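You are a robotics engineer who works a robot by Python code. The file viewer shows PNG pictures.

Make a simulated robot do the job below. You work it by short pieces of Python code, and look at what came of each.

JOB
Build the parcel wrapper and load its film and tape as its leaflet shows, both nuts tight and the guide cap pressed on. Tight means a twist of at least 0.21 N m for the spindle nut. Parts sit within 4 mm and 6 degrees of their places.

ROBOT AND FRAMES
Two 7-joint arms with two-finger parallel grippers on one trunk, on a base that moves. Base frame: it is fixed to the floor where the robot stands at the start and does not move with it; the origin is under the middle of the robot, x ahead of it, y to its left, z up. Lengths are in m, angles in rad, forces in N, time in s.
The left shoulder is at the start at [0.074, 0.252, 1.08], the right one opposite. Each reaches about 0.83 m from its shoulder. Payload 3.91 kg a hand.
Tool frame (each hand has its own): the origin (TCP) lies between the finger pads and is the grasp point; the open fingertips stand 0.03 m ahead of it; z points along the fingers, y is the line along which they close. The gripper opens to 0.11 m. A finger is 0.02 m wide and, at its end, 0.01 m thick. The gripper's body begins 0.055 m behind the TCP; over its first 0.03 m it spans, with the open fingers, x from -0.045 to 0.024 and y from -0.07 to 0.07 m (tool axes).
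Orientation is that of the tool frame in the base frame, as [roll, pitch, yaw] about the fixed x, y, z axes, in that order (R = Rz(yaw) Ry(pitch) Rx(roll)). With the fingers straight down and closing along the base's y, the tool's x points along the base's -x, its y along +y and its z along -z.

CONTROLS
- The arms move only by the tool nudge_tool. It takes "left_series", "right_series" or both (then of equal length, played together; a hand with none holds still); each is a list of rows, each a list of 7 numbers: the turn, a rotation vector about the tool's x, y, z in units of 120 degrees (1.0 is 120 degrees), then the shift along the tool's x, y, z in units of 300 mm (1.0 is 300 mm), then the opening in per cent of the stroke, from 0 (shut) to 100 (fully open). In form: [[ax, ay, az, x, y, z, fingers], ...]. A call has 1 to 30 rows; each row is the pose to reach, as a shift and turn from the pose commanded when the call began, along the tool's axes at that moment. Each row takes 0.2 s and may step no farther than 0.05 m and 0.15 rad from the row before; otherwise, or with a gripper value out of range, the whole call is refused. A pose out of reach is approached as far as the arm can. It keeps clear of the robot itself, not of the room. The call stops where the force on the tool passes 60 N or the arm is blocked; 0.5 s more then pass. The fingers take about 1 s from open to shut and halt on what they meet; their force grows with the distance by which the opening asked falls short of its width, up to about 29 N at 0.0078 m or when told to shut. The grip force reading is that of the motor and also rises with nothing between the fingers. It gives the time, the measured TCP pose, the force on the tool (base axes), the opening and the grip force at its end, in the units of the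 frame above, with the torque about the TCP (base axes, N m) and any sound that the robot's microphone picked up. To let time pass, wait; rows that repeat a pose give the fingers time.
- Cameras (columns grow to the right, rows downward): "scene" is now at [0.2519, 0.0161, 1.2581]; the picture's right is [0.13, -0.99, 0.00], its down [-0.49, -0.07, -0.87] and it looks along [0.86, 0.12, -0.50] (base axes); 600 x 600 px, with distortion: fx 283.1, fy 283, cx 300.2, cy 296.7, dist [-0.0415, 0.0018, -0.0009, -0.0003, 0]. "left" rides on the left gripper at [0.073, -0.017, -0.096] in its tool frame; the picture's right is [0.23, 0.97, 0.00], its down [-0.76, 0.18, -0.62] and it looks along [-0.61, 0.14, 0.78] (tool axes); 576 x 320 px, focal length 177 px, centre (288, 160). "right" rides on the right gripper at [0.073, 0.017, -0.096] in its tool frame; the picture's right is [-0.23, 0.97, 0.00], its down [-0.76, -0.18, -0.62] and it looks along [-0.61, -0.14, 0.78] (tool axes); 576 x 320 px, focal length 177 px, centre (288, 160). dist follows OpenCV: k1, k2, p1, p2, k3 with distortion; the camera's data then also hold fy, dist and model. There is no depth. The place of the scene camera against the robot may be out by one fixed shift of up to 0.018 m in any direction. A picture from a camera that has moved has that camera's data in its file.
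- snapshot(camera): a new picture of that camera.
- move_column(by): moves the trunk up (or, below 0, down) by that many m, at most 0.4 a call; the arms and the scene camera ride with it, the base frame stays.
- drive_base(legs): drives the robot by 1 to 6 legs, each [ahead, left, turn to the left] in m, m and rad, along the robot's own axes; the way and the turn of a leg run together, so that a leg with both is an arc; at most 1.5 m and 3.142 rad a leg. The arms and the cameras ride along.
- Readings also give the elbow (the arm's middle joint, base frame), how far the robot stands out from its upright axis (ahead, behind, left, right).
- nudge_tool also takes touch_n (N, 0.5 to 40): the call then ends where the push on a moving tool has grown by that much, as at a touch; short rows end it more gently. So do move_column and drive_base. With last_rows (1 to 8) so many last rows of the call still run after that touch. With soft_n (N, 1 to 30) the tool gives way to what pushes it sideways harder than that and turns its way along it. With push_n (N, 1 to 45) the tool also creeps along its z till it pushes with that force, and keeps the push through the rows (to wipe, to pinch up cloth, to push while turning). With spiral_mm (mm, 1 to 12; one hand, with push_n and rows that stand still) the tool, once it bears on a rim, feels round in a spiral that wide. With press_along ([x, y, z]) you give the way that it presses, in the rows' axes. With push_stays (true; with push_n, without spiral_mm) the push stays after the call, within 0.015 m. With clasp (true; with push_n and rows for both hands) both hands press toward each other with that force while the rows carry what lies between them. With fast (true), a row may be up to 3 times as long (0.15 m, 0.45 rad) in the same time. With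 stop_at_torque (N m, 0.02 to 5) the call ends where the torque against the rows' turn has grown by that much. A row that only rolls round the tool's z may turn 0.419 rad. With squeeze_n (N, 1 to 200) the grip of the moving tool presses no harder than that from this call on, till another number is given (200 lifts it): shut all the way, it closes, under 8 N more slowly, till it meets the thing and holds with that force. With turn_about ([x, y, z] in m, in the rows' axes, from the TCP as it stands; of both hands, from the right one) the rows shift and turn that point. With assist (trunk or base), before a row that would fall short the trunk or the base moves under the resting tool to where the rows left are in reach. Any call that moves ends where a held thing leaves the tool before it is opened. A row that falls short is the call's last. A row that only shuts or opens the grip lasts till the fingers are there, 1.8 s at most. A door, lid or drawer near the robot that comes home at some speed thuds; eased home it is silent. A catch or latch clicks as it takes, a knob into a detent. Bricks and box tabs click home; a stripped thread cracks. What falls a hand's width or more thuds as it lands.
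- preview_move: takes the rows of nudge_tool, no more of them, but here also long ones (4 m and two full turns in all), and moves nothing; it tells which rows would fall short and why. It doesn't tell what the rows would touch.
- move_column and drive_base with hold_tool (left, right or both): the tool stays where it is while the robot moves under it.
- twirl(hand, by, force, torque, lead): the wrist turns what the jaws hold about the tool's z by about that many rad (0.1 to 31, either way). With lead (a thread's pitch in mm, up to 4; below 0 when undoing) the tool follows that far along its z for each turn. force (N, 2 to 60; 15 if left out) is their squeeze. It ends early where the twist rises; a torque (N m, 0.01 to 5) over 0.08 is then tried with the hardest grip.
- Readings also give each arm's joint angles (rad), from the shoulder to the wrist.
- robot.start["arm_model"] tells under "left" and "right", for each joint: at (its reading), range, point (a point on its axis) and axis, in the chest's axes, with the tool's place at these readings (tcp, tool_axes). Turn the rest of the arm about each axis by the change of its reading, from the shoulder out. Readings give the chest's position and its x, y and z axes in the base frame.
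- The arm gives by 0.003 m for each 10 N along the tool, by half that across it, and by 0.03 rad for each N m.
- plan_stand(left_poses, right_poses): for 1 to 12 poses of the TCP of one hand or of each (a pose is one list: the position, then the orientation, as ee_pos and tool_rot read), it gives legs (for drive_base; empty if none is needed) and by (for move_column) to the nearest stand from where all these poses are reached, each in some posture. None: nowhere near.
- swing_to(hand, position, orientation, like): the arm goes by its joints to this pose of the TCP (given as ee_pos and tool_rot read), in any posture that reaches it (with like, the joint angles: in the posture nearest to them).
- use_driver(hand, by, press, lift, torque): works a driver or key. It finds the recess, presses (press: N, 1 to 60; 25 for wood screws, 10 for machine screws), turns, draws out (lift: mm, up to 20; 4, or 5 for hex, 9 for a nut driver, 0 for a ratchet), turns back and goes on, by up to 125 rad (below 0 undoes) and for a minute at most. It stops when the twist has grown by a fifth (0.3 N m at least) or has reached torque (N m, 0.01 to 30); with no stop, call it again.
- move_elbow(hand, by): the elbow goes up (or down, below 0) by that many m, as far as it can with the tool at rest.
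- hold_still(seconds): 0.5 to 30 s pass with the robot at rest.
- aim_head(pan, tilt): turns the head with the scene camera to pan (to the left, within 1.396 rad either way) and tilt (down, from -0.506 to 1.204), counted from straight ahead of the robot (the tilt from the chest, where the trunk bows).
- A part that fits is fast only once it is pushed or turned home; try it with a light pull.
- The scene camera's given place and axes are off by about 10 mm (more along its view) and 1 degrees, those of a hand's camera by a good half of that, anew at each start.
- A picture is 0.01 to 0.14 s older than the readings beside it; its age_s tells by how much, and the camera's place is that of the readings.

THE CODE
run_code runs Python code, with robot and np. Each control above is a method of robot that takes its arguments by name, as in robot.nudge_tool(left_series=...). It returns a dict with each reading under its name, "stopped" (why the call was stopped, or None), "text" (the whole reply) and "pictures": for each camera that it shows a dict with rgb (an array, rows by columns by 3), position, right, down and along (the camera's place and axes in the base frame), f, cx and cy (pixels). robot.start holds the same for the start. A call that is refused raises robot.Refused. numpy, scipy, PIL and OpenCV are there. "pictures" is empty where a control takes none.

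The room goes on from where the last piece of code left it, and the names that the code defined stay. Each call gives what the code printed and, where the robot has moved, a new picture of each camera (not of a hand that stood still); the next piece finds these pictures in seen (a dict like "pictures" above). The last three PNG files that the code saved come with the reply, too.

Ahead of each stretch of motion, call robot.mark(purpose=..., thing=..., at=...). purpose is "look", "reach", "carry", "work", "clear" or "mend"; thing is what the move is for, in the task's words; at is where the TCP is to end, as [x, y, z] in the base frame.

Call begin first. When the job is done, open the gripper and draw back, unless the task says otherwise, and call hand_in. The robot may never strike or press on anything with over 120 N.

Request:
begin()

```text
The code runs in /workdir/runs/start0.
time_s: 0.0
left_ee_pos: [0.3419, 0.2653, 1.0825]
left_tool_rot: [-3.141, -0.001, -3.14]
left_ft_force: [-0.3, -0.2, -0.5]
left_moment: [0.0, 0.03, -0.03]
left_width: 0.1101
left_finger_force: 0.1
left_joint angles: [0.33, 2.243, 0.695, 2.253, -0.817, 1.44, -2.197]
left_elbow: [0.1437, 0.4989, 1.2939]
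right_ee_pos: [0.2975, -0.0196, 1.1111]
right_tool_rot: [-3.141, 0.001, 3.14]
right_ft_force: [0.7, -0.8, -0.2]
right_moment: [0.02, -0.01, 0.03]
right_width: 0.11
right_finger_force: 0.0
right_joint angles: [2.302, 0.141, -0.99, 2.021, -1.101, 2.011, -1.1]
right_elbow: [0.398, -0.2743, 1.1575]
trunk travel left (down, up): [-0.344, 0.171]
robot x, y, heading: [0.0042, -0.0016, -0.003]
stands out: [0.471, 0.308, 0.577, 0.348]
chest position: [0.0565, -0.0003, 1.0891]
chest axes: [[0.8558, 0.0, -0.5173], [0.0, 1.0, 0.0], [0.5173, 0.0, 0.8558]]
head pan, tilt: [0.134, 0.52]
at 0 s; pictures: scene, right, left
```

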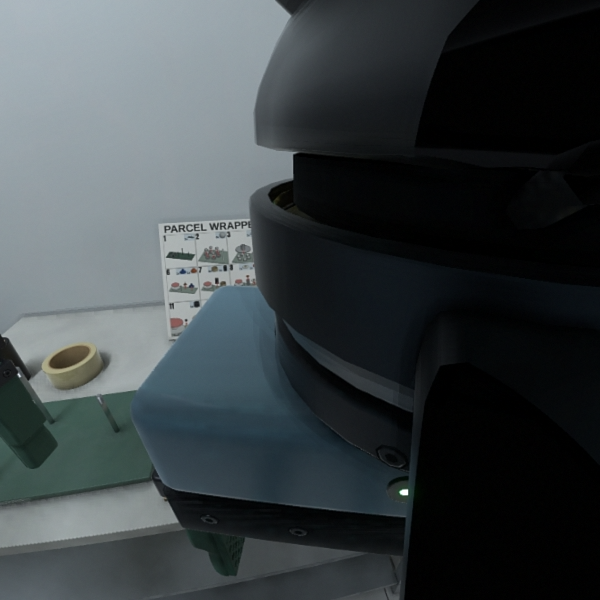

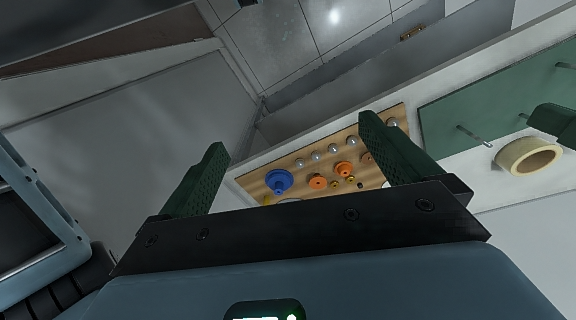

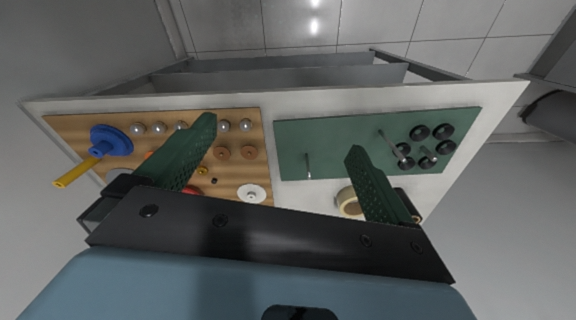

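```python
from PIL import Image
import json
print(robot.start.keys())
for k,v in robot.start.items():
    if k not in('pictures','text'): print(k,v)
for c,p in robot.start['pictures'].items():
    print(c,{k:v for k,v in p.items() if k!='rgb'})
    Image.fromarray(p['rgb']).resize((p['rgb'].shape[1]*2,p['rgb'].shape[0]*2),Image.LANCZOS).save(f's_{c}.png')
print([m for m in dir(robot) if not m.startswith('_')])
```

```text
dict_keys(['stopped', 'text', 'time_s', 'left_ee_pos', 'left_tool_rot', 'left_ft_force', 'left_moment', 'left_width', 'left_finger_force', 'left_joint angles', 'left_elbow', 'right_ee_pos', 'right_tool_rot', 'right_ft_force', 'right_moment', 'right_width', 'right_finger_force', 'right_joint angles', 'right_elbow', 'trunk travel left (down, up)', 'robot x, y, heading', 'stands out', 'chest position', 'chest axes', 'head pan, tilt', 'pictures', 'arm_model'])
stopped None
time_s 0.0
left_ee_pos [0.3419, 0.2653, 1.0825]
left_tool_rot [-3.141, -0.001, -3.14]
left_ft_force [-0.3, -0.2, -0.5]
left_moment [0.0, 0.03, -0.03]
left_width 0.1101
left_finger_force 0.1
left_joint angles [0.33, 2.243, 0.695, 2.253, -0.817, 1.44, -2.197]
left_elbow [0.1437, 0.4989, 1.2939]
right_ee_pos [0.2975, -0.0196, 1.1111]
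right_tool_rot [-3.141, 0.001, 3.14]
right_ft_force [0.7, -0.8, -0.2]
right_moment [0.02, -0.01, 0.03]
right_width 0.11
right_finger_force 0.0
right_joint angles [2.302, 0.141, -0.99, 2.021, -1.101, 2.011, -1.1]
right_elbow [0.398, -0.2743, 1.1575]
trunk travel left (down, up) [-0.344, 0.171]
robot x, y, heading [0.0042, -0.0016, -0.003]
stands out [0.471, 0.308, 0.577, 0.348]
chest position [0.0565, -0.0003, 1.0891]
chest axes [[0.8558, 0.0, -0.5173], [0.0, 1.0, 0.0], [0.5173, 0.0, 0.8558]]
head pan, tilt [0.134, 0.52]
arm_model {'left': {'at': [0.32987, 2.24345, 0.69499, 2.25322, -0.81647, 1.44042, -2.19702], 'range': [[-1.15192, 2.96706], [-0.40143, 2.56563], [-2.56563, 2.56563], [0.03491, 2.51327], [-2.86234, 2.86234], [-2.00713, 2.00713], [-3.00197, 3.00197]], 'point': [[0.02, 0.182, 0.0], [0.02, 0.252, 0.0], [-0.0001, 0.3301, 0.0589], [-0.0302, 0.5003, 0.2178], [0.0313, 0.4321, 0.2638], [0.1494, 0.2643, 0.3033], [0.1778, 0.2643, 0.2562]], 'axis': [[0.0, -1.0, 0.0], [0.9461, 0.0, 0.3239], [0.2018, -0.7822, -0.5894], [0.8005, 0.4785, -0.3609], [-0.5652, 0.803, -0.189], [0.6934, 0.5866, 0.4184], [-0.5166, -0.0001, 0.8562]], 'slides': [False, False, False, False, False, False, False], 'tcp': [0.2475, 0.2643, 0.1406], 'tool_axes': [[-0.8562, -0.0006, -0.5166], [-0.0005, 1.0, -0.0002], [0.5166, 0.0001, -0.8562]]}, 'right': {'at': [2.30191, 0.1412, -0.98943, 2.02161, -1.10078, 2.00992, -1.09921], 'range': [[-1.15192, 2.96706], [-0.40143, 2.56563], [-2.56563, 2.56563], [0.03491, 2.51327], [-2.86234, 2.86234], [-2.00713, 2.00713], [-3.00197, 3.00197]], 'point': [[0.02, -0.182, 0.0], [0.02, -0.252, 0.0], [0.0936, -0.266, 0.066], [0.2569, -0.274, 0.2346], [0.2169, -0.1877, 0.2736], [0.0973, -0.0194, 0.3051], [0.1258, -0.0193, 0.2581]], 'axis': [[0.0, -1.0, 0.0], [0.6677, 0.0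, -0.7444], [0.737, -0.1407, 0.661], [-0.6155, -0.5437, 0.5706], [-0.5724, 0.806, 0.1506], [-0.7618, -0.4547, -0.4614], [0.5179, 0.0001, -0.8554]], 'slides': [False, False, False, False, False, False, False], 'tcp': [0.1958, -0.0193, 0.1426], 'tool_axes': [[-0.8554, -0.0005, -0.5179], [-0.0005, 1.0, -0.0001], [0.5179, 0.0001, -0.8554]]}}
scene {'position': array([0.2519, 0.0161, 1.2581]), 'right': array([ 0.1345, -0.9909,  0.    ]), 'down': array([-0.4924, -0.0668, -0.8678]), 'along': array([ 0.8599,  0.1167, -0.4969]), 'f': 283.1, 'cx': 300.2, 'cy': 296.7, 'fy': 283.0, 'dist': array([-0.0415,  0.0018, -0.0009, -0.0003,  0.    ]), 'model': 'radial', 'age_s': 0.03}
right {'position': array([ 0.2251, -0.0017,  1.2062]), 'right': array([0.2256, 0.9743, 0.001 ]), 'down': array([ 0.7613, -0.1769,  0.6238]), 'along': array([ 0.6079, -0.14  , -0.7816]), 'f': 176.6, 'cx': 288.0, 'cy': 160.0, 'age_s': 0.024}
left {'position': array([0.2698, 0.2463, 1.1785]), 'right': array([-2.286e-01,  9.735e-01,  1.000e-04]), 'down': array([0.762 , 0.1789, 0.6224]), 'along': array([ 0.6059,  0.1423, -0.7826]), 'f': 176.6, 'cx': 288.0, 'cy': 160.0, 'age_s': 0.029}
['Refused', 'start']
at 0 s; pictures: s_scene.png, s_right.png, s_left.png
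```

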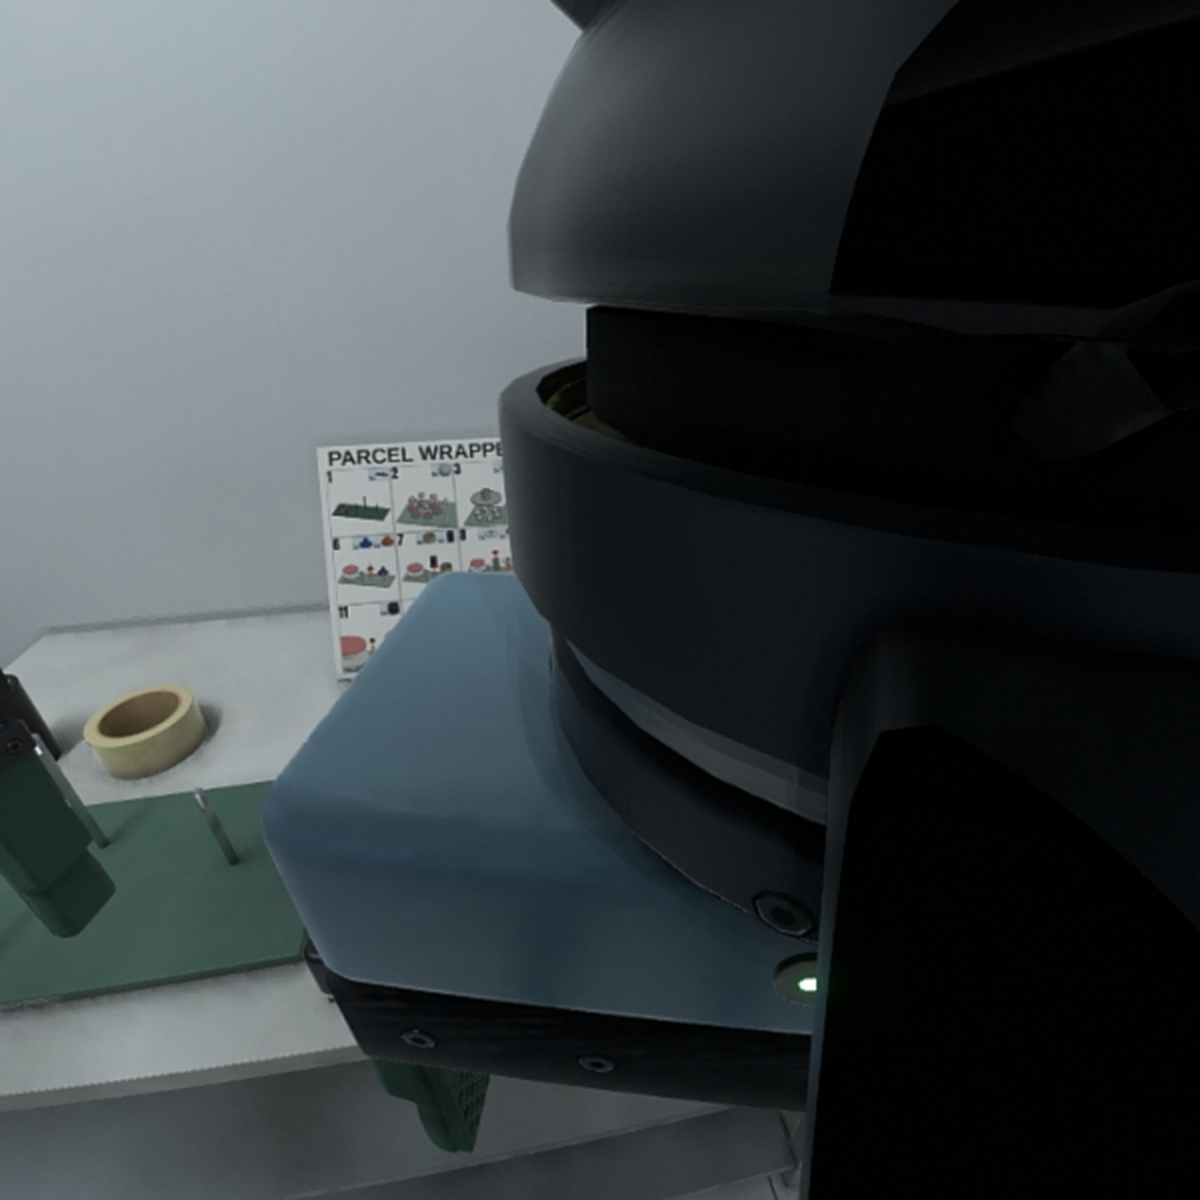

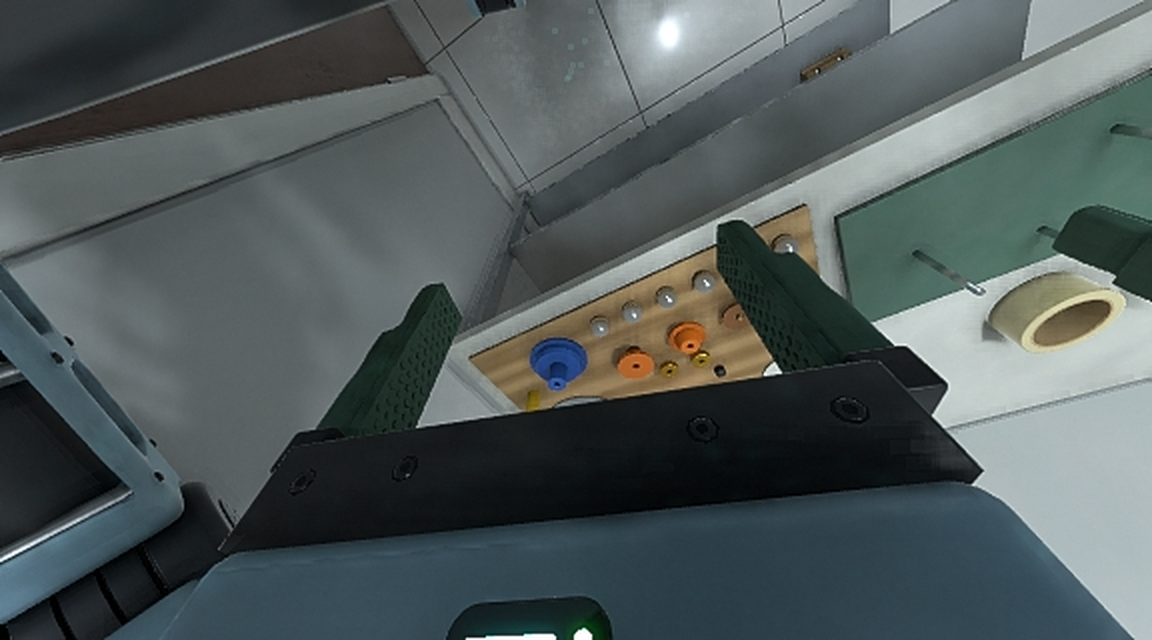

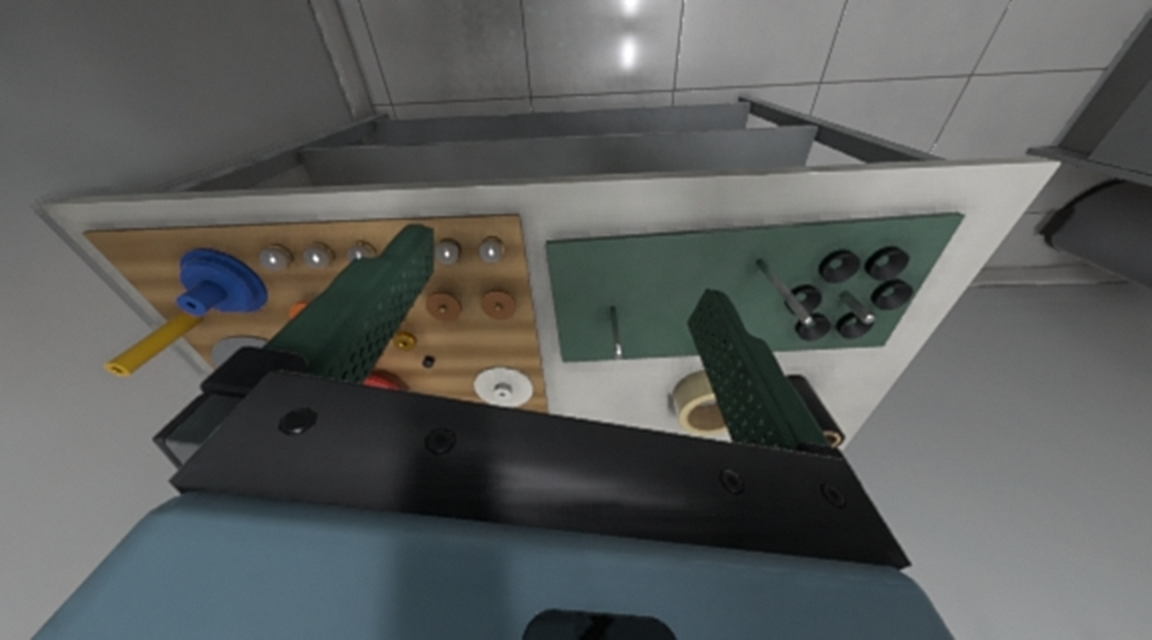

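```python
import cv2, pickle
from scipy.spatial.transform import Rotation as Rot, Slerp
np.set_printoptions(precision=4,suppress=True,linewidth=160)
def ray(p,u,v):
    if 'dist' in p and p['dist'] is not None:
        K=np.array([[p['f'],0,p['cx']],[0,p.get('fy',p['f']),p['cy']],[0,0,1.]])
        x,y=cv2.undistortPointsIter(np.array([[[u,v]]],float),K,np.array(p['dist'],float),None,None,(3,50,1e-9))[0,0]
    else:
        x,y=(u-p['cx'])/p['f'],(v-p['cy'])/p['f']
    d=np.array(p['right'])*x+np.array(p['down'])*y+np.array(p['along'])
    return np.array(p['position']),d/np.linalg.norm(d)
def proj(p,X):
    d=np.array(X,float)-p['position']
    z=d@p['along'];x=(d@p['right'])/z;y=(d@p['down'])/z
    if 'dist' in p and p['dist'] is not None:
        k1,k2,p1,p2,k3=p['dist'];r2=x*x+y*y;g=1+k1*r2+k2*r2*r2+k3*r2**3
        x,y=x*g+2*p1*x*y+p2*(r2+2*x*x),y*g+p1*(r2+2*y*y)+2*p2*x*y
    return np.stack([p['cx']+p['f']*x,p['cy']+p.get('fy',p['f'])*y],-1)
def onz(p,u,v,z):
    o,d=ray(p,u,v);return o+d*(z-o[2])/d[2]
def tri(*obs):
    A=np.zeros((3,3));b=np.zeros(3)
    for p,u,v in obs:
        o,d=ray(p,u,v);M=np.eye(3)-np.outer(d,d);A+=M;b+=M@o
    X=np.linalg.solve(A,b)
    return X,[np.round(proj(p,X)-[u,v],1) for p,u,v in obs]
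P0=robot.start['pictures']
S,L,R=P0['scene'],P0['left'],P0['right']
print(tri((S,117,431),(L,306.5,154),(R,458,127)))
print(tri((S,100,397),(L,309,177),(R,490,145)))
print(tri((L,274,121),(R,418,108)))
print(tri((L,260,107),(R,403,102)))
print(tri((L,42,116),(R,235,178)))
print(tri((L,18,103),(R,222,172)))
```

```text
(array([0.4981, 0.3443, 0.843 ]), [array([ 6.7, -3.3]), array([-0.1, -1.4]), array([ 5.2, -2.2])])
(array([0.4951, 0.3419, 0.9249]), [array([ 6.2, -1.8]), array([ 0.1, -1.3]), array([ 5.9, -1.2])])
(array([0.4514, 0.2566, 0.8105]), [array([ 0.1, -0.3]), array([-0. ,  0.3])])
(array([0.4281, 0.2211, 0.8085]), [array([-0.1,  0.2]), array([ 0. , -0.2])])
(array([ 0.5595, -0.2468,  0.8131]), [array([-0.5,  1.2]), array([-0.1, -0.9])])
(array([ 0.5344, -0.2786,  0.8101]), [array([ 0.1, -0.4]), array([0. , 0.3])])
at 0 s; pictures: none, as the robot has not moved
```

```python
ST=dict(robot.start)
LOG=[]
def upd(r):
    for k,v in r.items():
        if k not in('pictures',): ST[k]=v
    LOG.append({k:v for k,v in r.items() if k!='pictures'})
    return r
def pose(h):
    return np.array(ST[h+'_ee_pos'],float),Rot.from_euler('xyz',ST[h+'_tool_rot'])
def Rdown(yaw=0.,tilt=0.):
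    # fingers down; yaw=0 -> tool x = -X, y=+Y. tilt>0: fingers lean forward (away from robot)
    return Rot.from_euler('z',yaw)*Rot.from_euler('y',-tilt)*Rot.from_matrix(np.diag([-1.,1,-1]))
def pct(w): return float(np.clip(w/0.11*100,0,100))
GRIP={'left':100.,'right':100.}
def row(p0,R0,p,R,g):
    return list((R0.inv()*R).as_rotvec()/np.radians(120))+list(R0.inv().apply(p-p0)/0.3)+[float(g)]
def path(h,wps,step=0.04,astep=0.13,ease=True,start=None,n=None):
    # wps: list of (pos,Rot or None,grip pct or None); returns list of (p,R,g)
    p0,R0=start if start else pose(h);g0=GRIP[h]
    P=[p0];Rs=[R0];G=[g0]
    for w in wps:
        P.append(np.array(w[0],float));Rs.append(w[1] if len(w)>1 and w[1] is not None else Rs[-1]);G.append(w[2] if len(w)>2 and w[2] is not None else G[-1])
    c=[max(np.linalg.norm(P[i+1]-P[i])/step,(Rs[i].inv()*Rs[i+1]).magnitude()/astep,1e-3) for i in range(len(P)-1)]
    out=[]
    for i,ci in enumerate(c):
        k=int(np.ceil(ci-1e-6))
        if n is not None and len(c)==1: k=max(k,n)
        sl=Slerp([0,1],Rot.concatenate([Rs[i],Rs[i+1]]))
        ts=list(np.arange(1,k+1)/k)
        if ease and i==len(c)-1 and ci>0.8:
            ts=ts[:-1]+[1-0.3/k,1.]
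        for t in ts:
            out.append((P[i]+(P[i+1]-P[i])*t,sl(t),G[i]+(G[i+1]-G[i])*t))
    return out
def rows_of(h,pl,start=None):
    p0,R0=start if start else pose(h)
    return [row(p0,R0,*x) for x in pl]
def brief(r,hs=('left','right')):
    s=f"t={r.get('time_s')} stopped={r.get('stopped')}"
    for h in hs:
        if h+'_ee_pos' in r: s+=f"\n {h}: {r[h+'_ee_pos']} rot {r[h+'_tool_rot']} F {r[h+'_ft_force']} M {r.get(h+'_moment')} w {r[h+'_width']} ff {r[h+'_finger_force']}"
    known=('stopped','text','time_s','pictures','stands out','chest axes','head pan, tilt','arm_model','trunk travel left (down, up)','robot x, y, heading','chest position')
    for k,v in r.items():
        if k not in known and not any(k==h+'_'+x for h in('left','right') for x in('ee_pos','tool_rot','ft_force','moment','width','finger_force','joint angles','elbow')): s+=f"\n {k}: {v}"
    print(s)
def go(h,wps,step=0.04,astep=0.13,ease=True,hold=0,n=None,quiet=False,**kw):
    pl=path(h,wps,step,astep,ease,n=n);pl+= [pl[-1]]*hold
    assert len(pl)<=30,len(pl)
    r=upd(robot.nudge_tool(**{h+'_series':rows_of(h,pl)},**kw));GRIP[h]=pl[-1][2]
    if not quiet: brief(r,(h,))
    return r
def prev(h,wps):
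    p0,R0=pose(h);rows=[];Rl=R0
    for w in wps:
        Rl=w[1] if len(w)>1 and w[1] is not None else Rl
        rows.append(row(p0,R0,np.array(w[0],float),Rl,GRIP[h]))
    r=robot.preview_move(**{h+'_series':rows});print(r['text']);return r
def snap(c):
    r=robot.snapshot(camera=c);return r['pictures'][c]
def show(p,name,box=None,s=2,rot=False):
    a=p['rgb'] if isinstance(p,dict) else p
    im=Image.fromarray(np.ascontiguousarray(a).astype(np.uint8))
    if box: im=im.crop(box)
    im=im.resize((int(im.width*s),int(im.height*s)),Image.BICUBIC)
    if rot: im=im.rotate(180)
    im.save(name+'.png')
prev('right',[([0.30,-0.27,1.08],Rdown(0.27))])
robot.mark(purpose='look',thing='leaflet and parts (right hand out of the head camera view)',at=[0.30,-0.27,1.08])
r=go('right',[([0.30,-0.27,1.08],Rdown(0.27))])
print(r['text'])
```

```text
every row is in reach
t=1.7 stopped=stopped in row 2 (right hand): the arm was blocked (forearm on something outside); the commanded pose is now the measured one
 right: [0.2926, -0.0234, 1.1081] rot [-3.14, -0.001, -3.122] F [-0.1, -0.1, -0.6] M [0.0, 0.01, -0.03] w 0.11 ff 0.1
 right joints allow a turn about the tool's z of: [2.094, -1.92]
 the right forearm leant on something, up to 58 N: 
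 stops so far: 1
 stopped in row 2 (right hand): the arm was blocked (forearm on something outside); the commanded pose is now the measured one
time_s: 1.7
left_ee_pos: [0.3418, 0.2653, 1.0826]
left_tool_rot: [-3.141, -0.001, -3.14]
left_ft_force: [-0.5, -0.1, 0.0]
left_moment: [0.0, 0.04, 0.01]
left_width: 0.1101
left_finger_force: 0.0
left_joint angles: [0.333, 2.244, 0.696, 2.251, -0.813, 1.443, -2.197]
left_elbow: [0.1459, 0.501, 1.2921]
right_ee_pos: [0.2926, -0.0234, 1.1081]
right_tool_rot: [-3.14, -0.001, -3.122]
right_ft_force: [-0.1, -0.1, -0.6]
right_moment: [0.0, 0.01, -0.03]
right_width: 0.11
right_finger_force: 0.1
right_joint angles: [2.33, 0.162, -1.012, 2.042, -1.077, 1.976, -1.117]
right_elbow: [0.3959, -0.2785, 1.1652]
right joints allow a turn about the tool's z of: [2.094, -1.92]
the right forearm leant on something, up to 58 N
trunk travel left (down, up): [-0.342, 0.172]
robot x, y, heading: [0.0042, -0.0016, -0.003]
stands out: [0.47, 0.308, 0.577, 0.355]
chest position: [0.0568, 0.0004, 1.0879]
chest axes: [[0.8551, 0.0, -0.5185], [0.0, 1.0, 0.0], [0.5185, 0.0, 0.8551]]
head pan, tilt: [0.134, 0.52]
stops so far: 1
stopped in row 2 (right hand): the arm was blocked (forearm on something outside); the commanded pose is now the measured one
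at 2 s; pictures: scene, right
```

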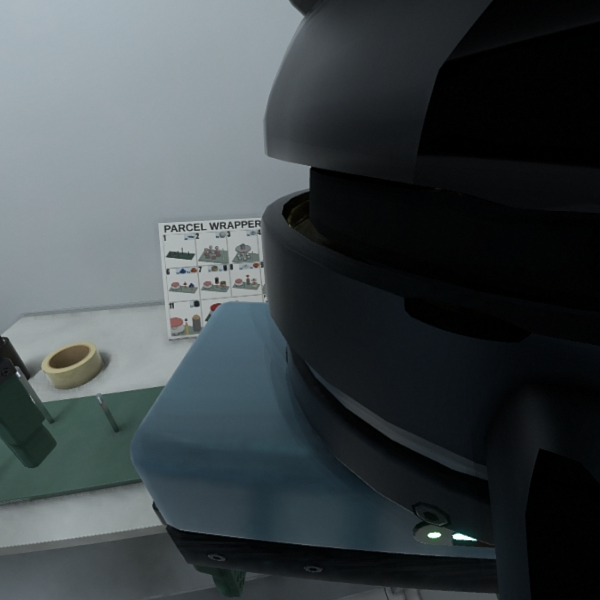

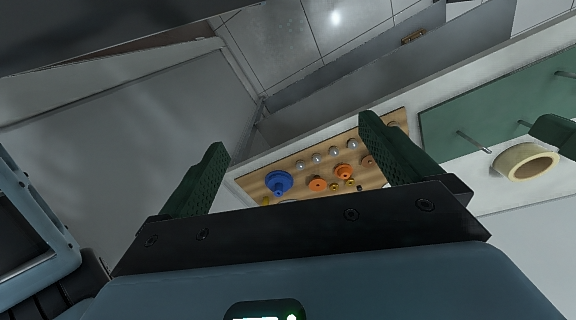

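```python
z=0.81
for nm,p,pts in(('L',L,[(18,103),(528,81),(423,222),(42,116),(260,107),(274,121),(481,107),(443,172),(281,180)]),('R',R,[(222,172),(235,178),(403,102),(418,108),(430,160),(575,2)])):
    for u,v in pts: print(nm,(u,v),onz(p,u,v,z))
print('floor')
for nm,p,pts in(('L',L,[(188,55),(178,25),(170,0)]),('R',R,[(262,93),(222,42),(205,15),(197,0)])):
    for u,v in pts: print(nm,(u,v),onz(p,u,v,0))
show(seen['right'],'a',s=2.5,rot=True); show(L,'b',s=2.5,rot=True)
```

```text
L (18, 103) [ 0.5356 -0.2796  0.81  ]
L (528, 81) [0.2539 0.7275 0.81  ]
L (423, 222) [0.7263 0.8665 0.81  ]
L (42, 116) [ 0.5584 -0.2481  0.81  ]
L (260, 107) [0.427  0.2213 0.81  ]
L (274, 121) [0.4523 0.2566 0.81  ]
L (481, 107) [0.3182 0.6845 0.81  ]
L (443, 172) [0.4973 0.7485 0.81  ]
L (281, 180) [0.6327 0.3105 0.81  ]
R (222, 172) [ 0.5333 -0.2782  0.81  ]
R (235, 178) [ 0.5659 -0.2501  0.81  ]
R (403, 102) [0.428  0.2204 0.81  ]
R (418, 108) [0.4509 0.2568 0.81  ]
R (430, 160) [0.6256 0.3248 0.81  ]
R (575, 2) [0.312  0.4725 0.81  ]
floor
L (188, 55) [ 0.5584 -0.2805  0.    ]
L (178, 25) [ 0.4251 -0.3164  0.    ]
L (170, 0) [ 0.3296 -0.3403  0.    ]
R (262, 93) [ 0.5637 -0.2579  0.    ]
R (222, 42) [ 0.2401 -0.39    0.    ]
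R (205, 15) [ 0.1103 -0.4236  0.    ]
R (197, 0) [ 0.0478 -0.433   0.    ]
at 2 s; pictures: a.png, b.png
```

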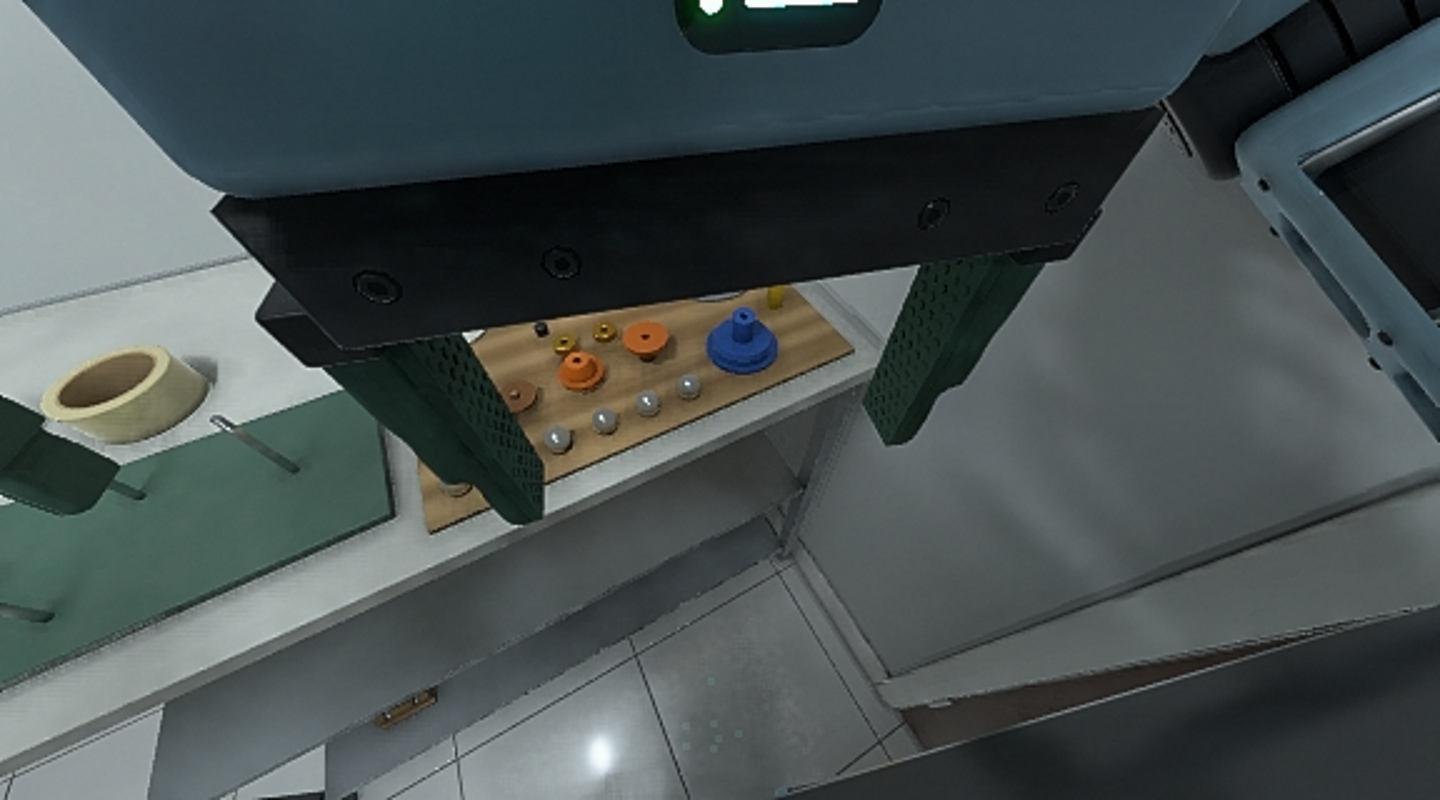

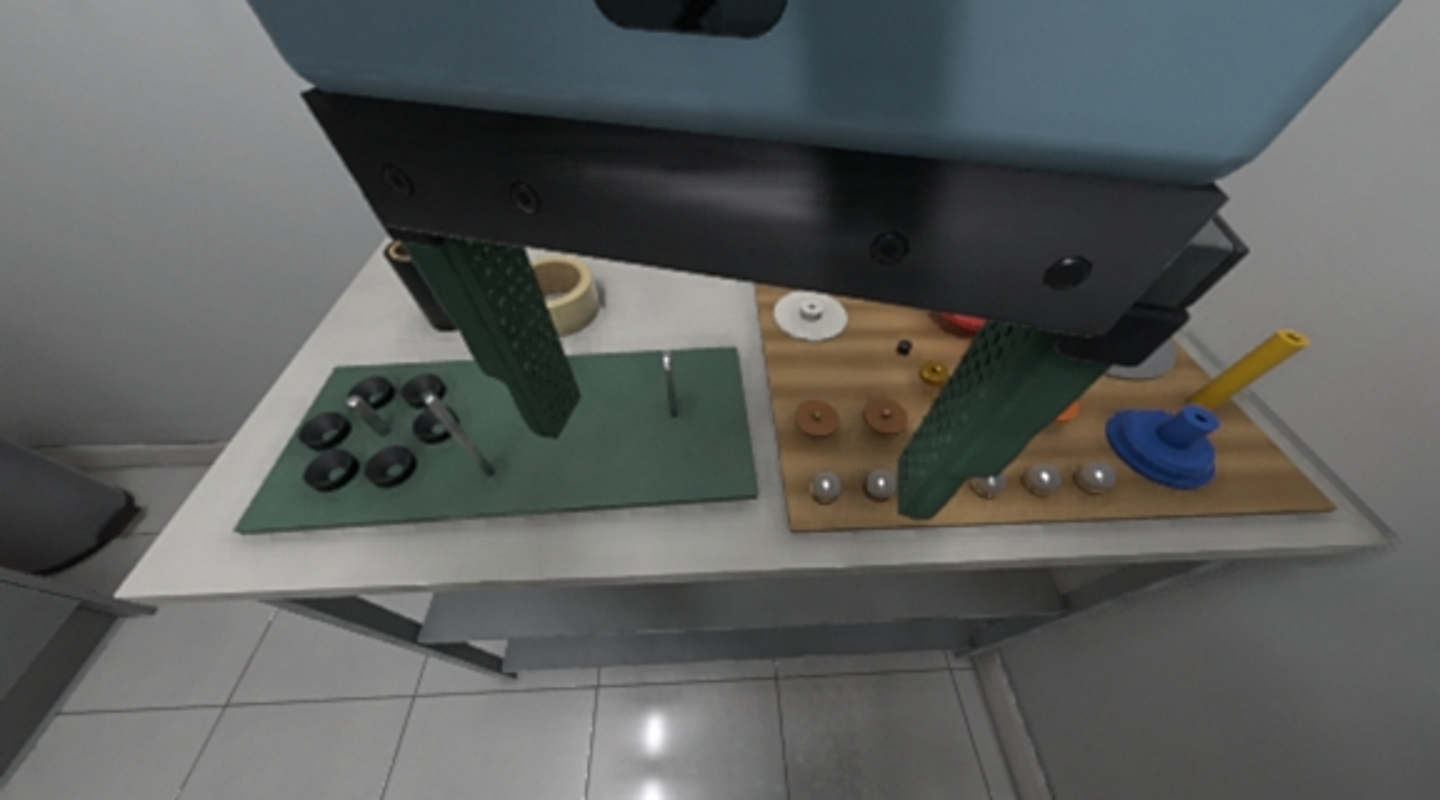

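```python
TH=0.2727
RT=Rot.from_euler('z',TH)
def W(u,v,z): return RT.apply([u,v,z])
def T(p): return RT.inv().apply(np.array(p,float))
def RD(yaw=0.,tilt=0.): return Rdown(TH+yaw,tilt)
print('left things',T(onz(L,515,76,0)),T(onz(L,522,118,0)),T(onz(L,576,5,0)))
def leg_to(u,v,head=TH):
    x,y,h=ST['robot x, y, heading'];g=W(u,v,0)[:2]-[x,y];d=head-h
    a=h+d/2;k=1 if abs(d)<1e-4 else (d/2)/np.sin(d/2)
    return [float(k*(g[0]*np.cos(a)+g[1]*np.sin(a))),float(k*(-g[0]*np.sin(a)+g[1]*np.cos(a))),float(d)]
lg=leg_to(0.02,0.2);print(lg)
robot.mark(purpose='mend',thing='stand square to the table, right arm clear of the wall',at=list(W(0.31,0.18,1.108)))
r=upd(robot.drive_base(legs=[lg]));print(r['text'])
```

```text
left things [0.6582 1.5564 0.    ] [0.9487 1.818  0.    ] [0.3297 1.6121 0.    ]
[-0.01165613616435347, 0.2036455049586218, 0.2757]
time_s: 4.5
left_ee_pos: [0.217, 0.5535, 1.0826]
left_tool_rot: [3.141, -0.001, -2.87]
left_ft_force: [-0.4, -0.5, -0.1]
left_moment: [0.0, -0.04, 0.01]
left_width: 0.1101
left_finger_force: 0.1
left_joint angles: [0.332, 2.244, 0.696, 2.251, -0.815, 1.442, -2.197]
left_elbow: [-0.037, 0.7303, 1.2917]
right_ee_pos: [0.2468, 0.2638, 1.108]
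right_tool_rot: [-3.137, 0.001, -2.851]
right_ft_force: [-0.4, 0.6, 0.5]
right_moment: [0.0, 0.01, -0.02]
right_width: 0.11
right_finger_force: 0.0
right_joint angles: [2.33, 0.164, -1.012, 2.044, -1.077, 1.976, -1.117]
right_elbow: [0.4151, 0.0395, 1.1635]
trunk travel left (down, up): [-0.342, 0.172]
robot x, y, heading: [-0.0389, 0.2051, 0.27]
stands out: [0.47, 0.308, 0.578, 0.355]
chest position: [0.0137, 0.2231, 1.089]
chest axes: [[0.8238, 0.2289, -0.5185], [-0.2679, 0.9634, -0.0003], [0.4995, 0.1391, 0.8551]]
head pan, tilt: [0.134, 0.52]
stops so far: 1
at 4 s; pictures: scene, right, left
```

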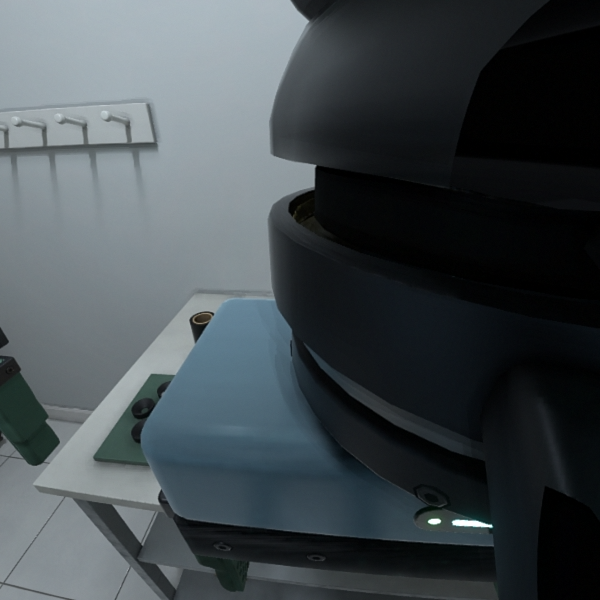

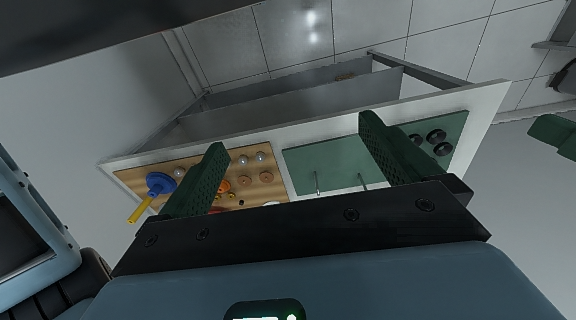

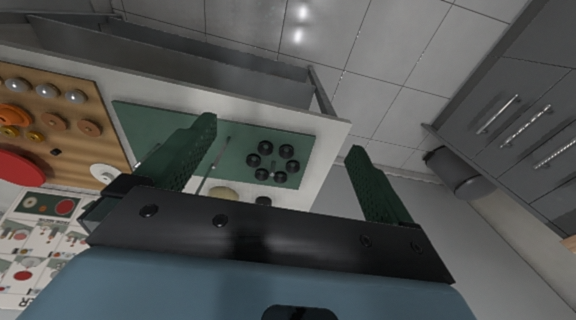

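```python
tg=W(0.40,-0.06,1.02)
prev('right',[(tg,RD())])
robot.mark(purpose='look',thing='leaflet and parts',at=list(tg))
r=go('right',[(tg,RD())])
print(T(ST['right_elbow']))
r=upd(robot.aim_head(pan=-0.08,tilt=0.72));print(r['text'])
```

```text
every row is in reach
t=6.4 stopped=None
 right: [0.4025, 0.0494, 1.0205] rot [3.138, 0.0, -2.863] F [-0.1, 0.2, -0.1] M [-0.02, 0.0, 0.0] w 0.11 ff 0.0
 right joints allow a turn about the tool's z of: [5.061, -1.047]
 stops so far: 1
[ 0.268  -0.322   1.1218]
time_s: 7.5
left_ee_pos: [0.2171, 0.5534, 1.0826]
left_tool_rot: [3.141, -0.001, -2.87]
left_ft_force: [0.2, -0.7, 0.3]
left_moment: [0.02, -0.03, -0.02]
left_width: 0.1101
left_finger_force: 0.1
left_joint angles: [0.332, 2.244, 0.696, 2.251, -0.815, 1.442, -2.197]
left_elbow: [-0.037, 0.7303, 1.2917]
right_ee_pos: [0.4024, 0.0499, 1.0207]
right_tool_rot: [3.138, 0.002, -2.865]
right_ft_force: [-0.5, 0.5, 0.2]
right_moment: [0.02, 0.01, 0.05]
right_width: 0.11
right_finger_force: 0.1
right_joint angles: [2.311, 1.087, -1.333, 2.225, -1.241, 1.831, -1.953]
right_elbow: [0.3435, -0.2399, 1.1211]
trunk travel left (down, up): [-0.342, 0.172]
robot x, y, heading: [-0.039, 0.2053, 0.27]
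stands out: [0.433, 0.308, 0.577, 0.602]
chest position: [0.0138, 0.223, 1.0893]
chest axes: [[0.8239, 0.2291, -0.5184], [-0.268, 0.9634, 0.0], [0.4994, 0.1389, 0.8552]]
head pan, tilt: [-0.08, 0.719]
stops so far: 1
at 8 s; pictures: scene, right
```

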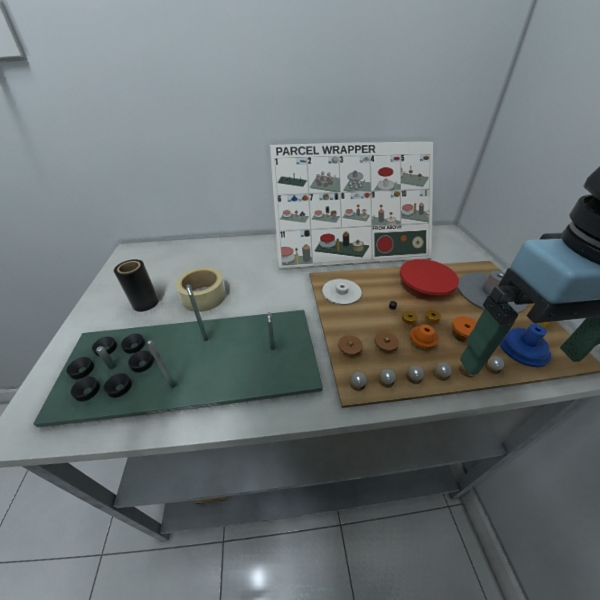

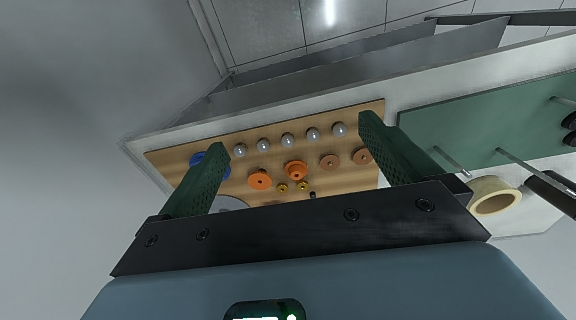

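```python
def avg(c,n=6):
    ps=[snap(c) for _ in range(n)];p=dict(ps[-1]);p['rgb']=np.mean([q['rgb'].astype(float) for q in ps],0).round().astype(np.uint8);return p
S1=avg('scene');R1=avg('right')
print({k:v for k,v in S1.items() if k!='rgb'})
show(S1,'a',(262,135,442,275),8)
show(S1,'b',(300,245,600,415),5)
show(S1,'c',(30,245,330,435),5)
```

```text
{'position': array([0.1956, 0.2633, 1.234 ]), 'right': array([ 0.1899, -0.9818,  0.    ]), 'down': array([-0.6473, -0.1252, -0.7519]), 'along': array([ 0.7382,  0.1428, -0.6593]), 'f': 283.1, 'cx': 300.2, 'cy': 296.7, 'fy': 283.0, 'dist': array([-0.0415,  0.0018, -0.0009, -0.0003,  0.    ]), 'model': 'radial', 'age_s': 0.037}
at 8 s; pictures: a.png, b.png, c.png
```

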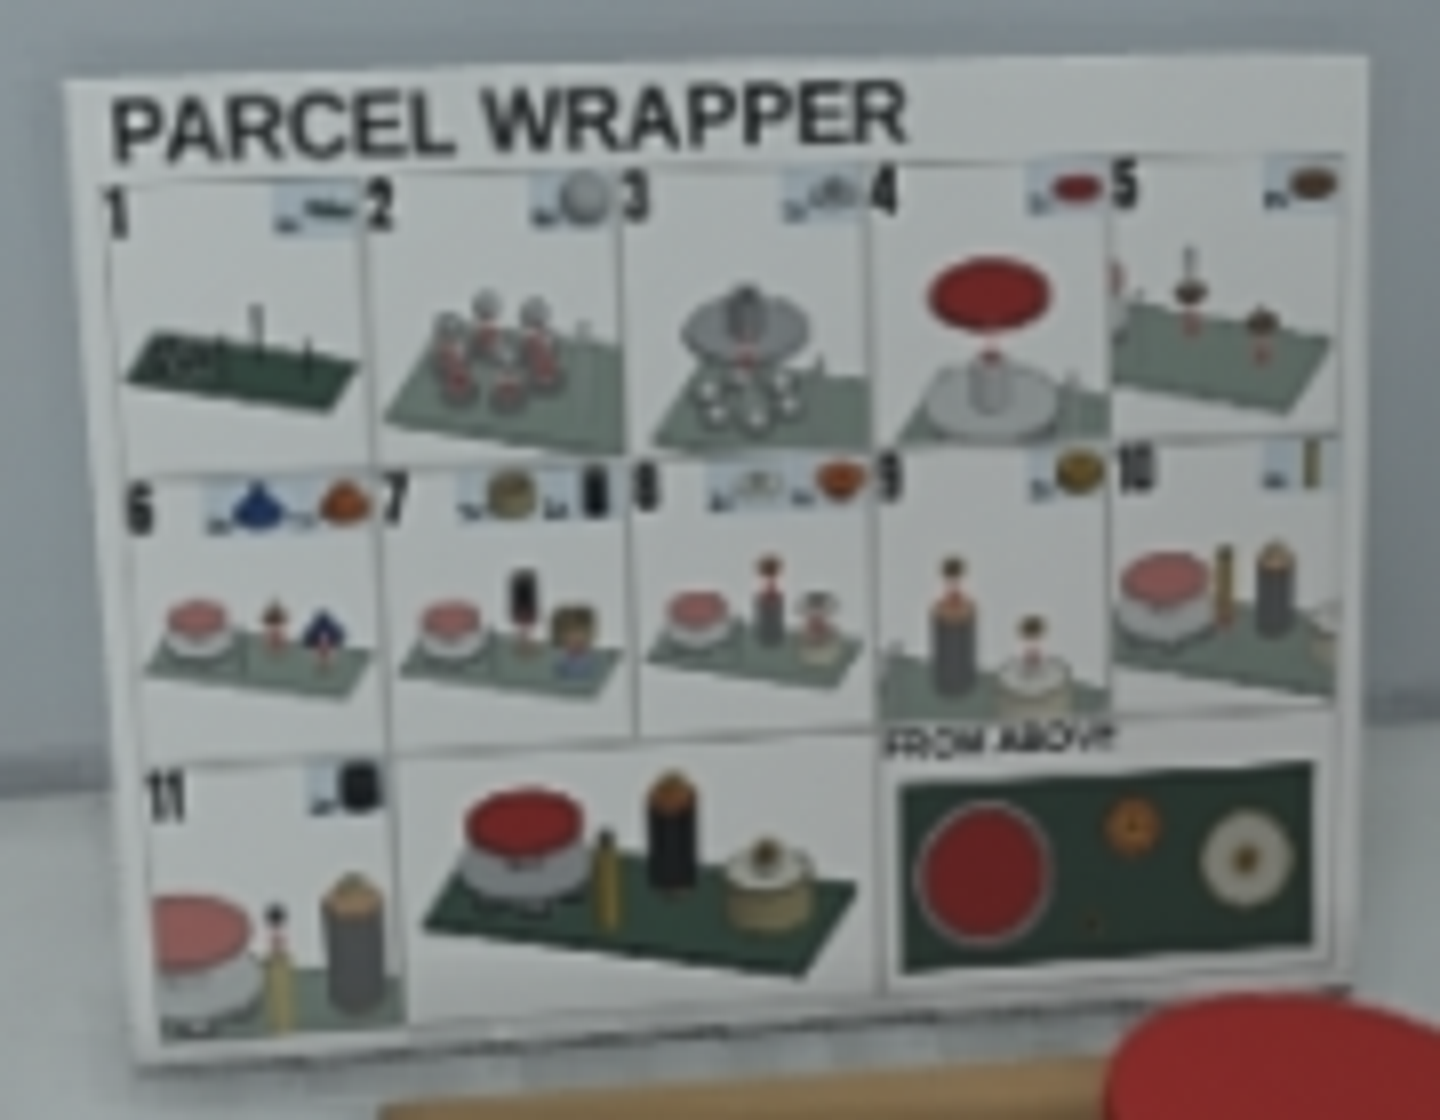

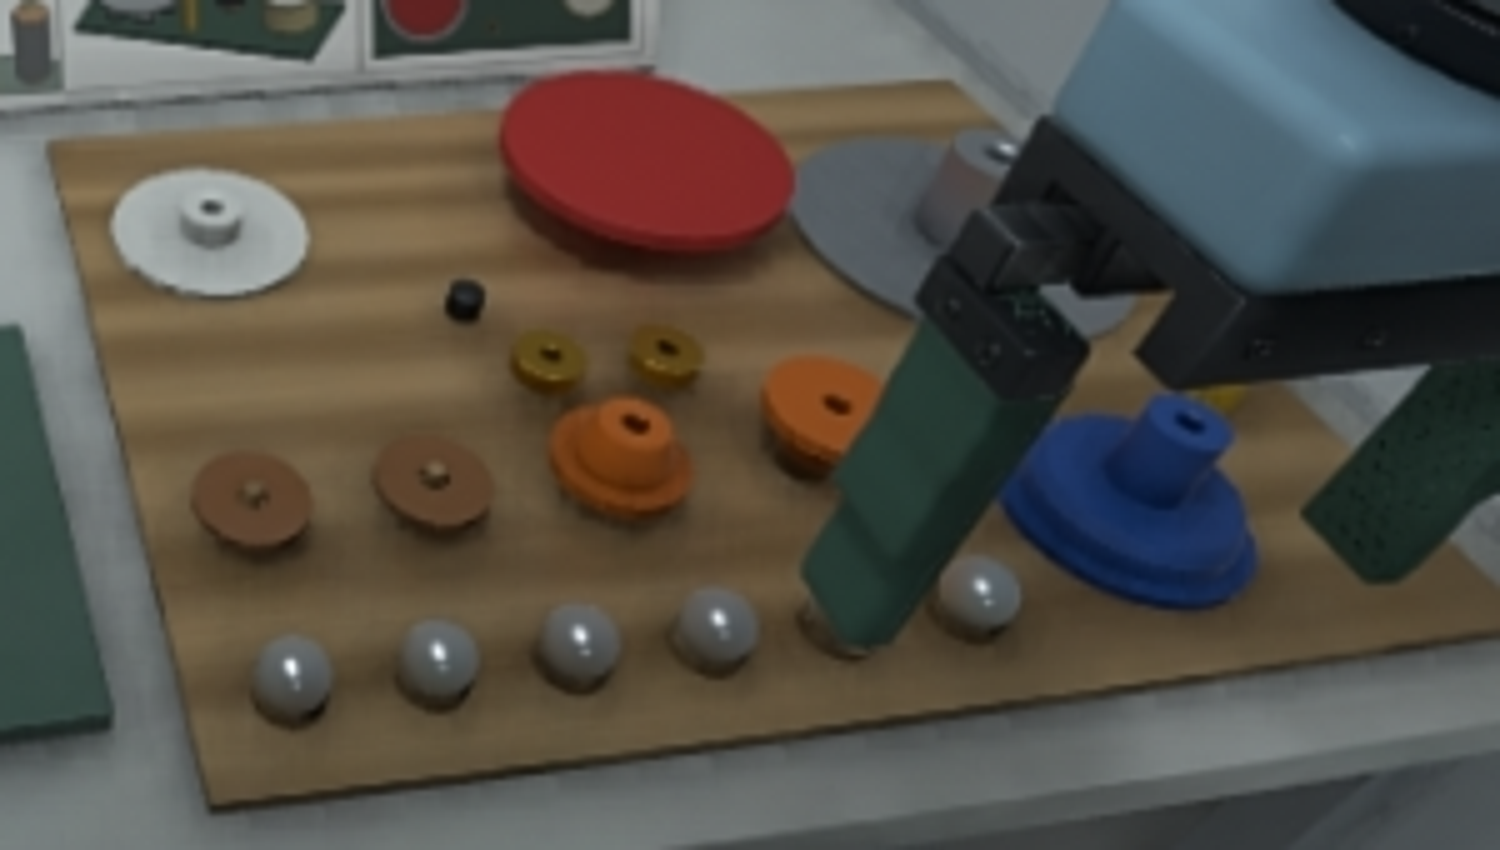

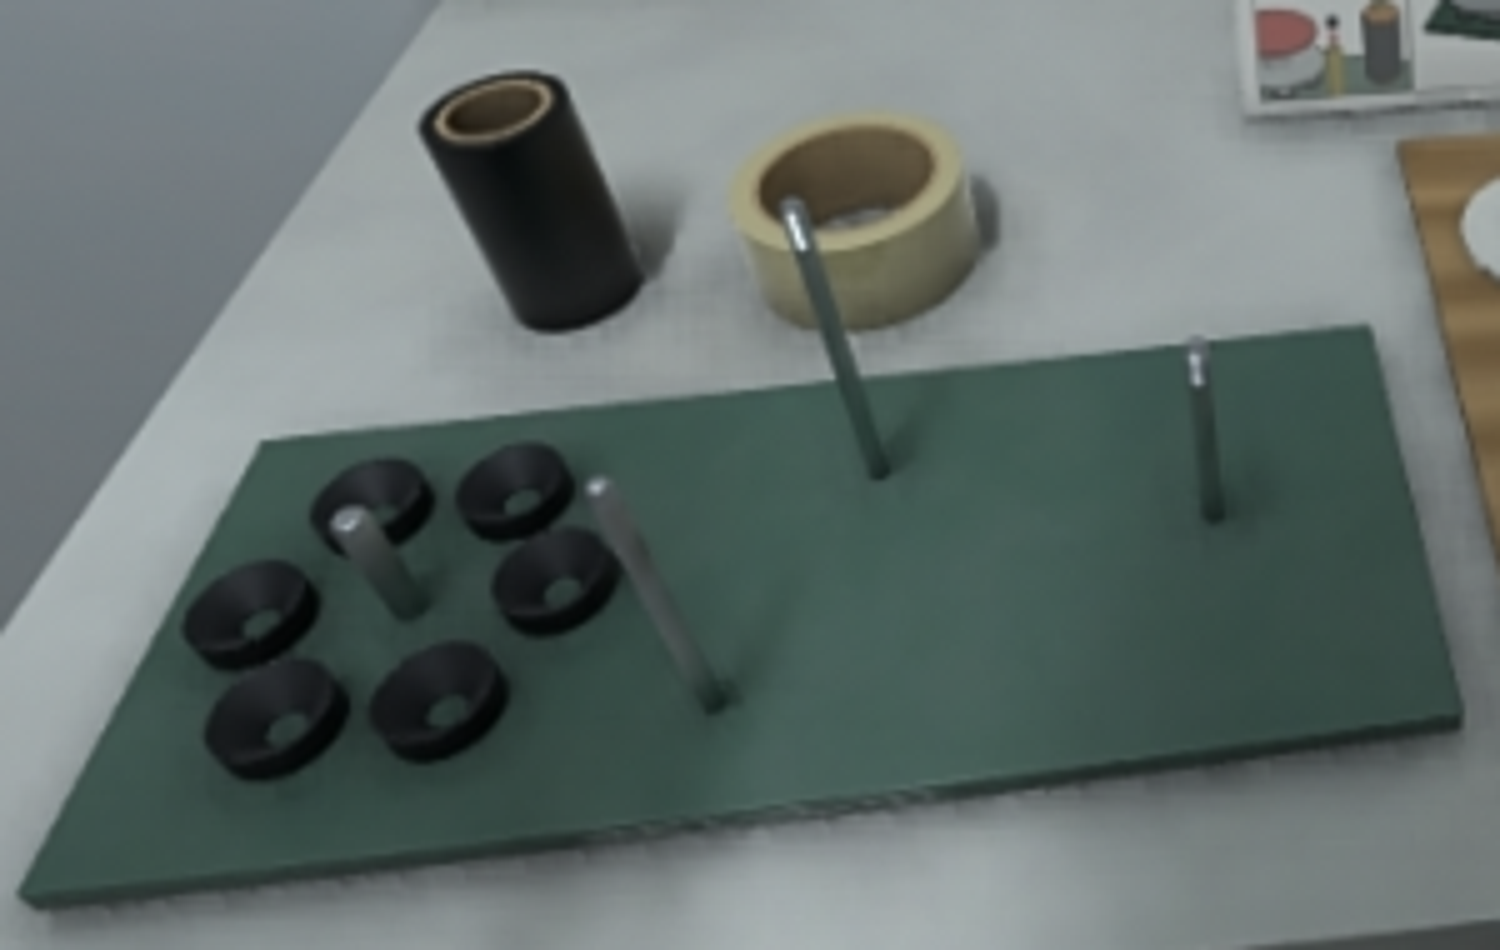

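```python
L1=avg('left')
print(L1['position'],R1['position'])
show(R1,'a',(130,95,400,225),5.5,rot=False)
show(L,'b',(30,95,300,225),5.5)
show(L1,'c',(0,60,330,320),4.5)
```

```text
[0.1527 0.5164 1.1772] [0.3272 0.0458 1.1164]
at 8 s; pictures: a.png, b.png, c.png
```

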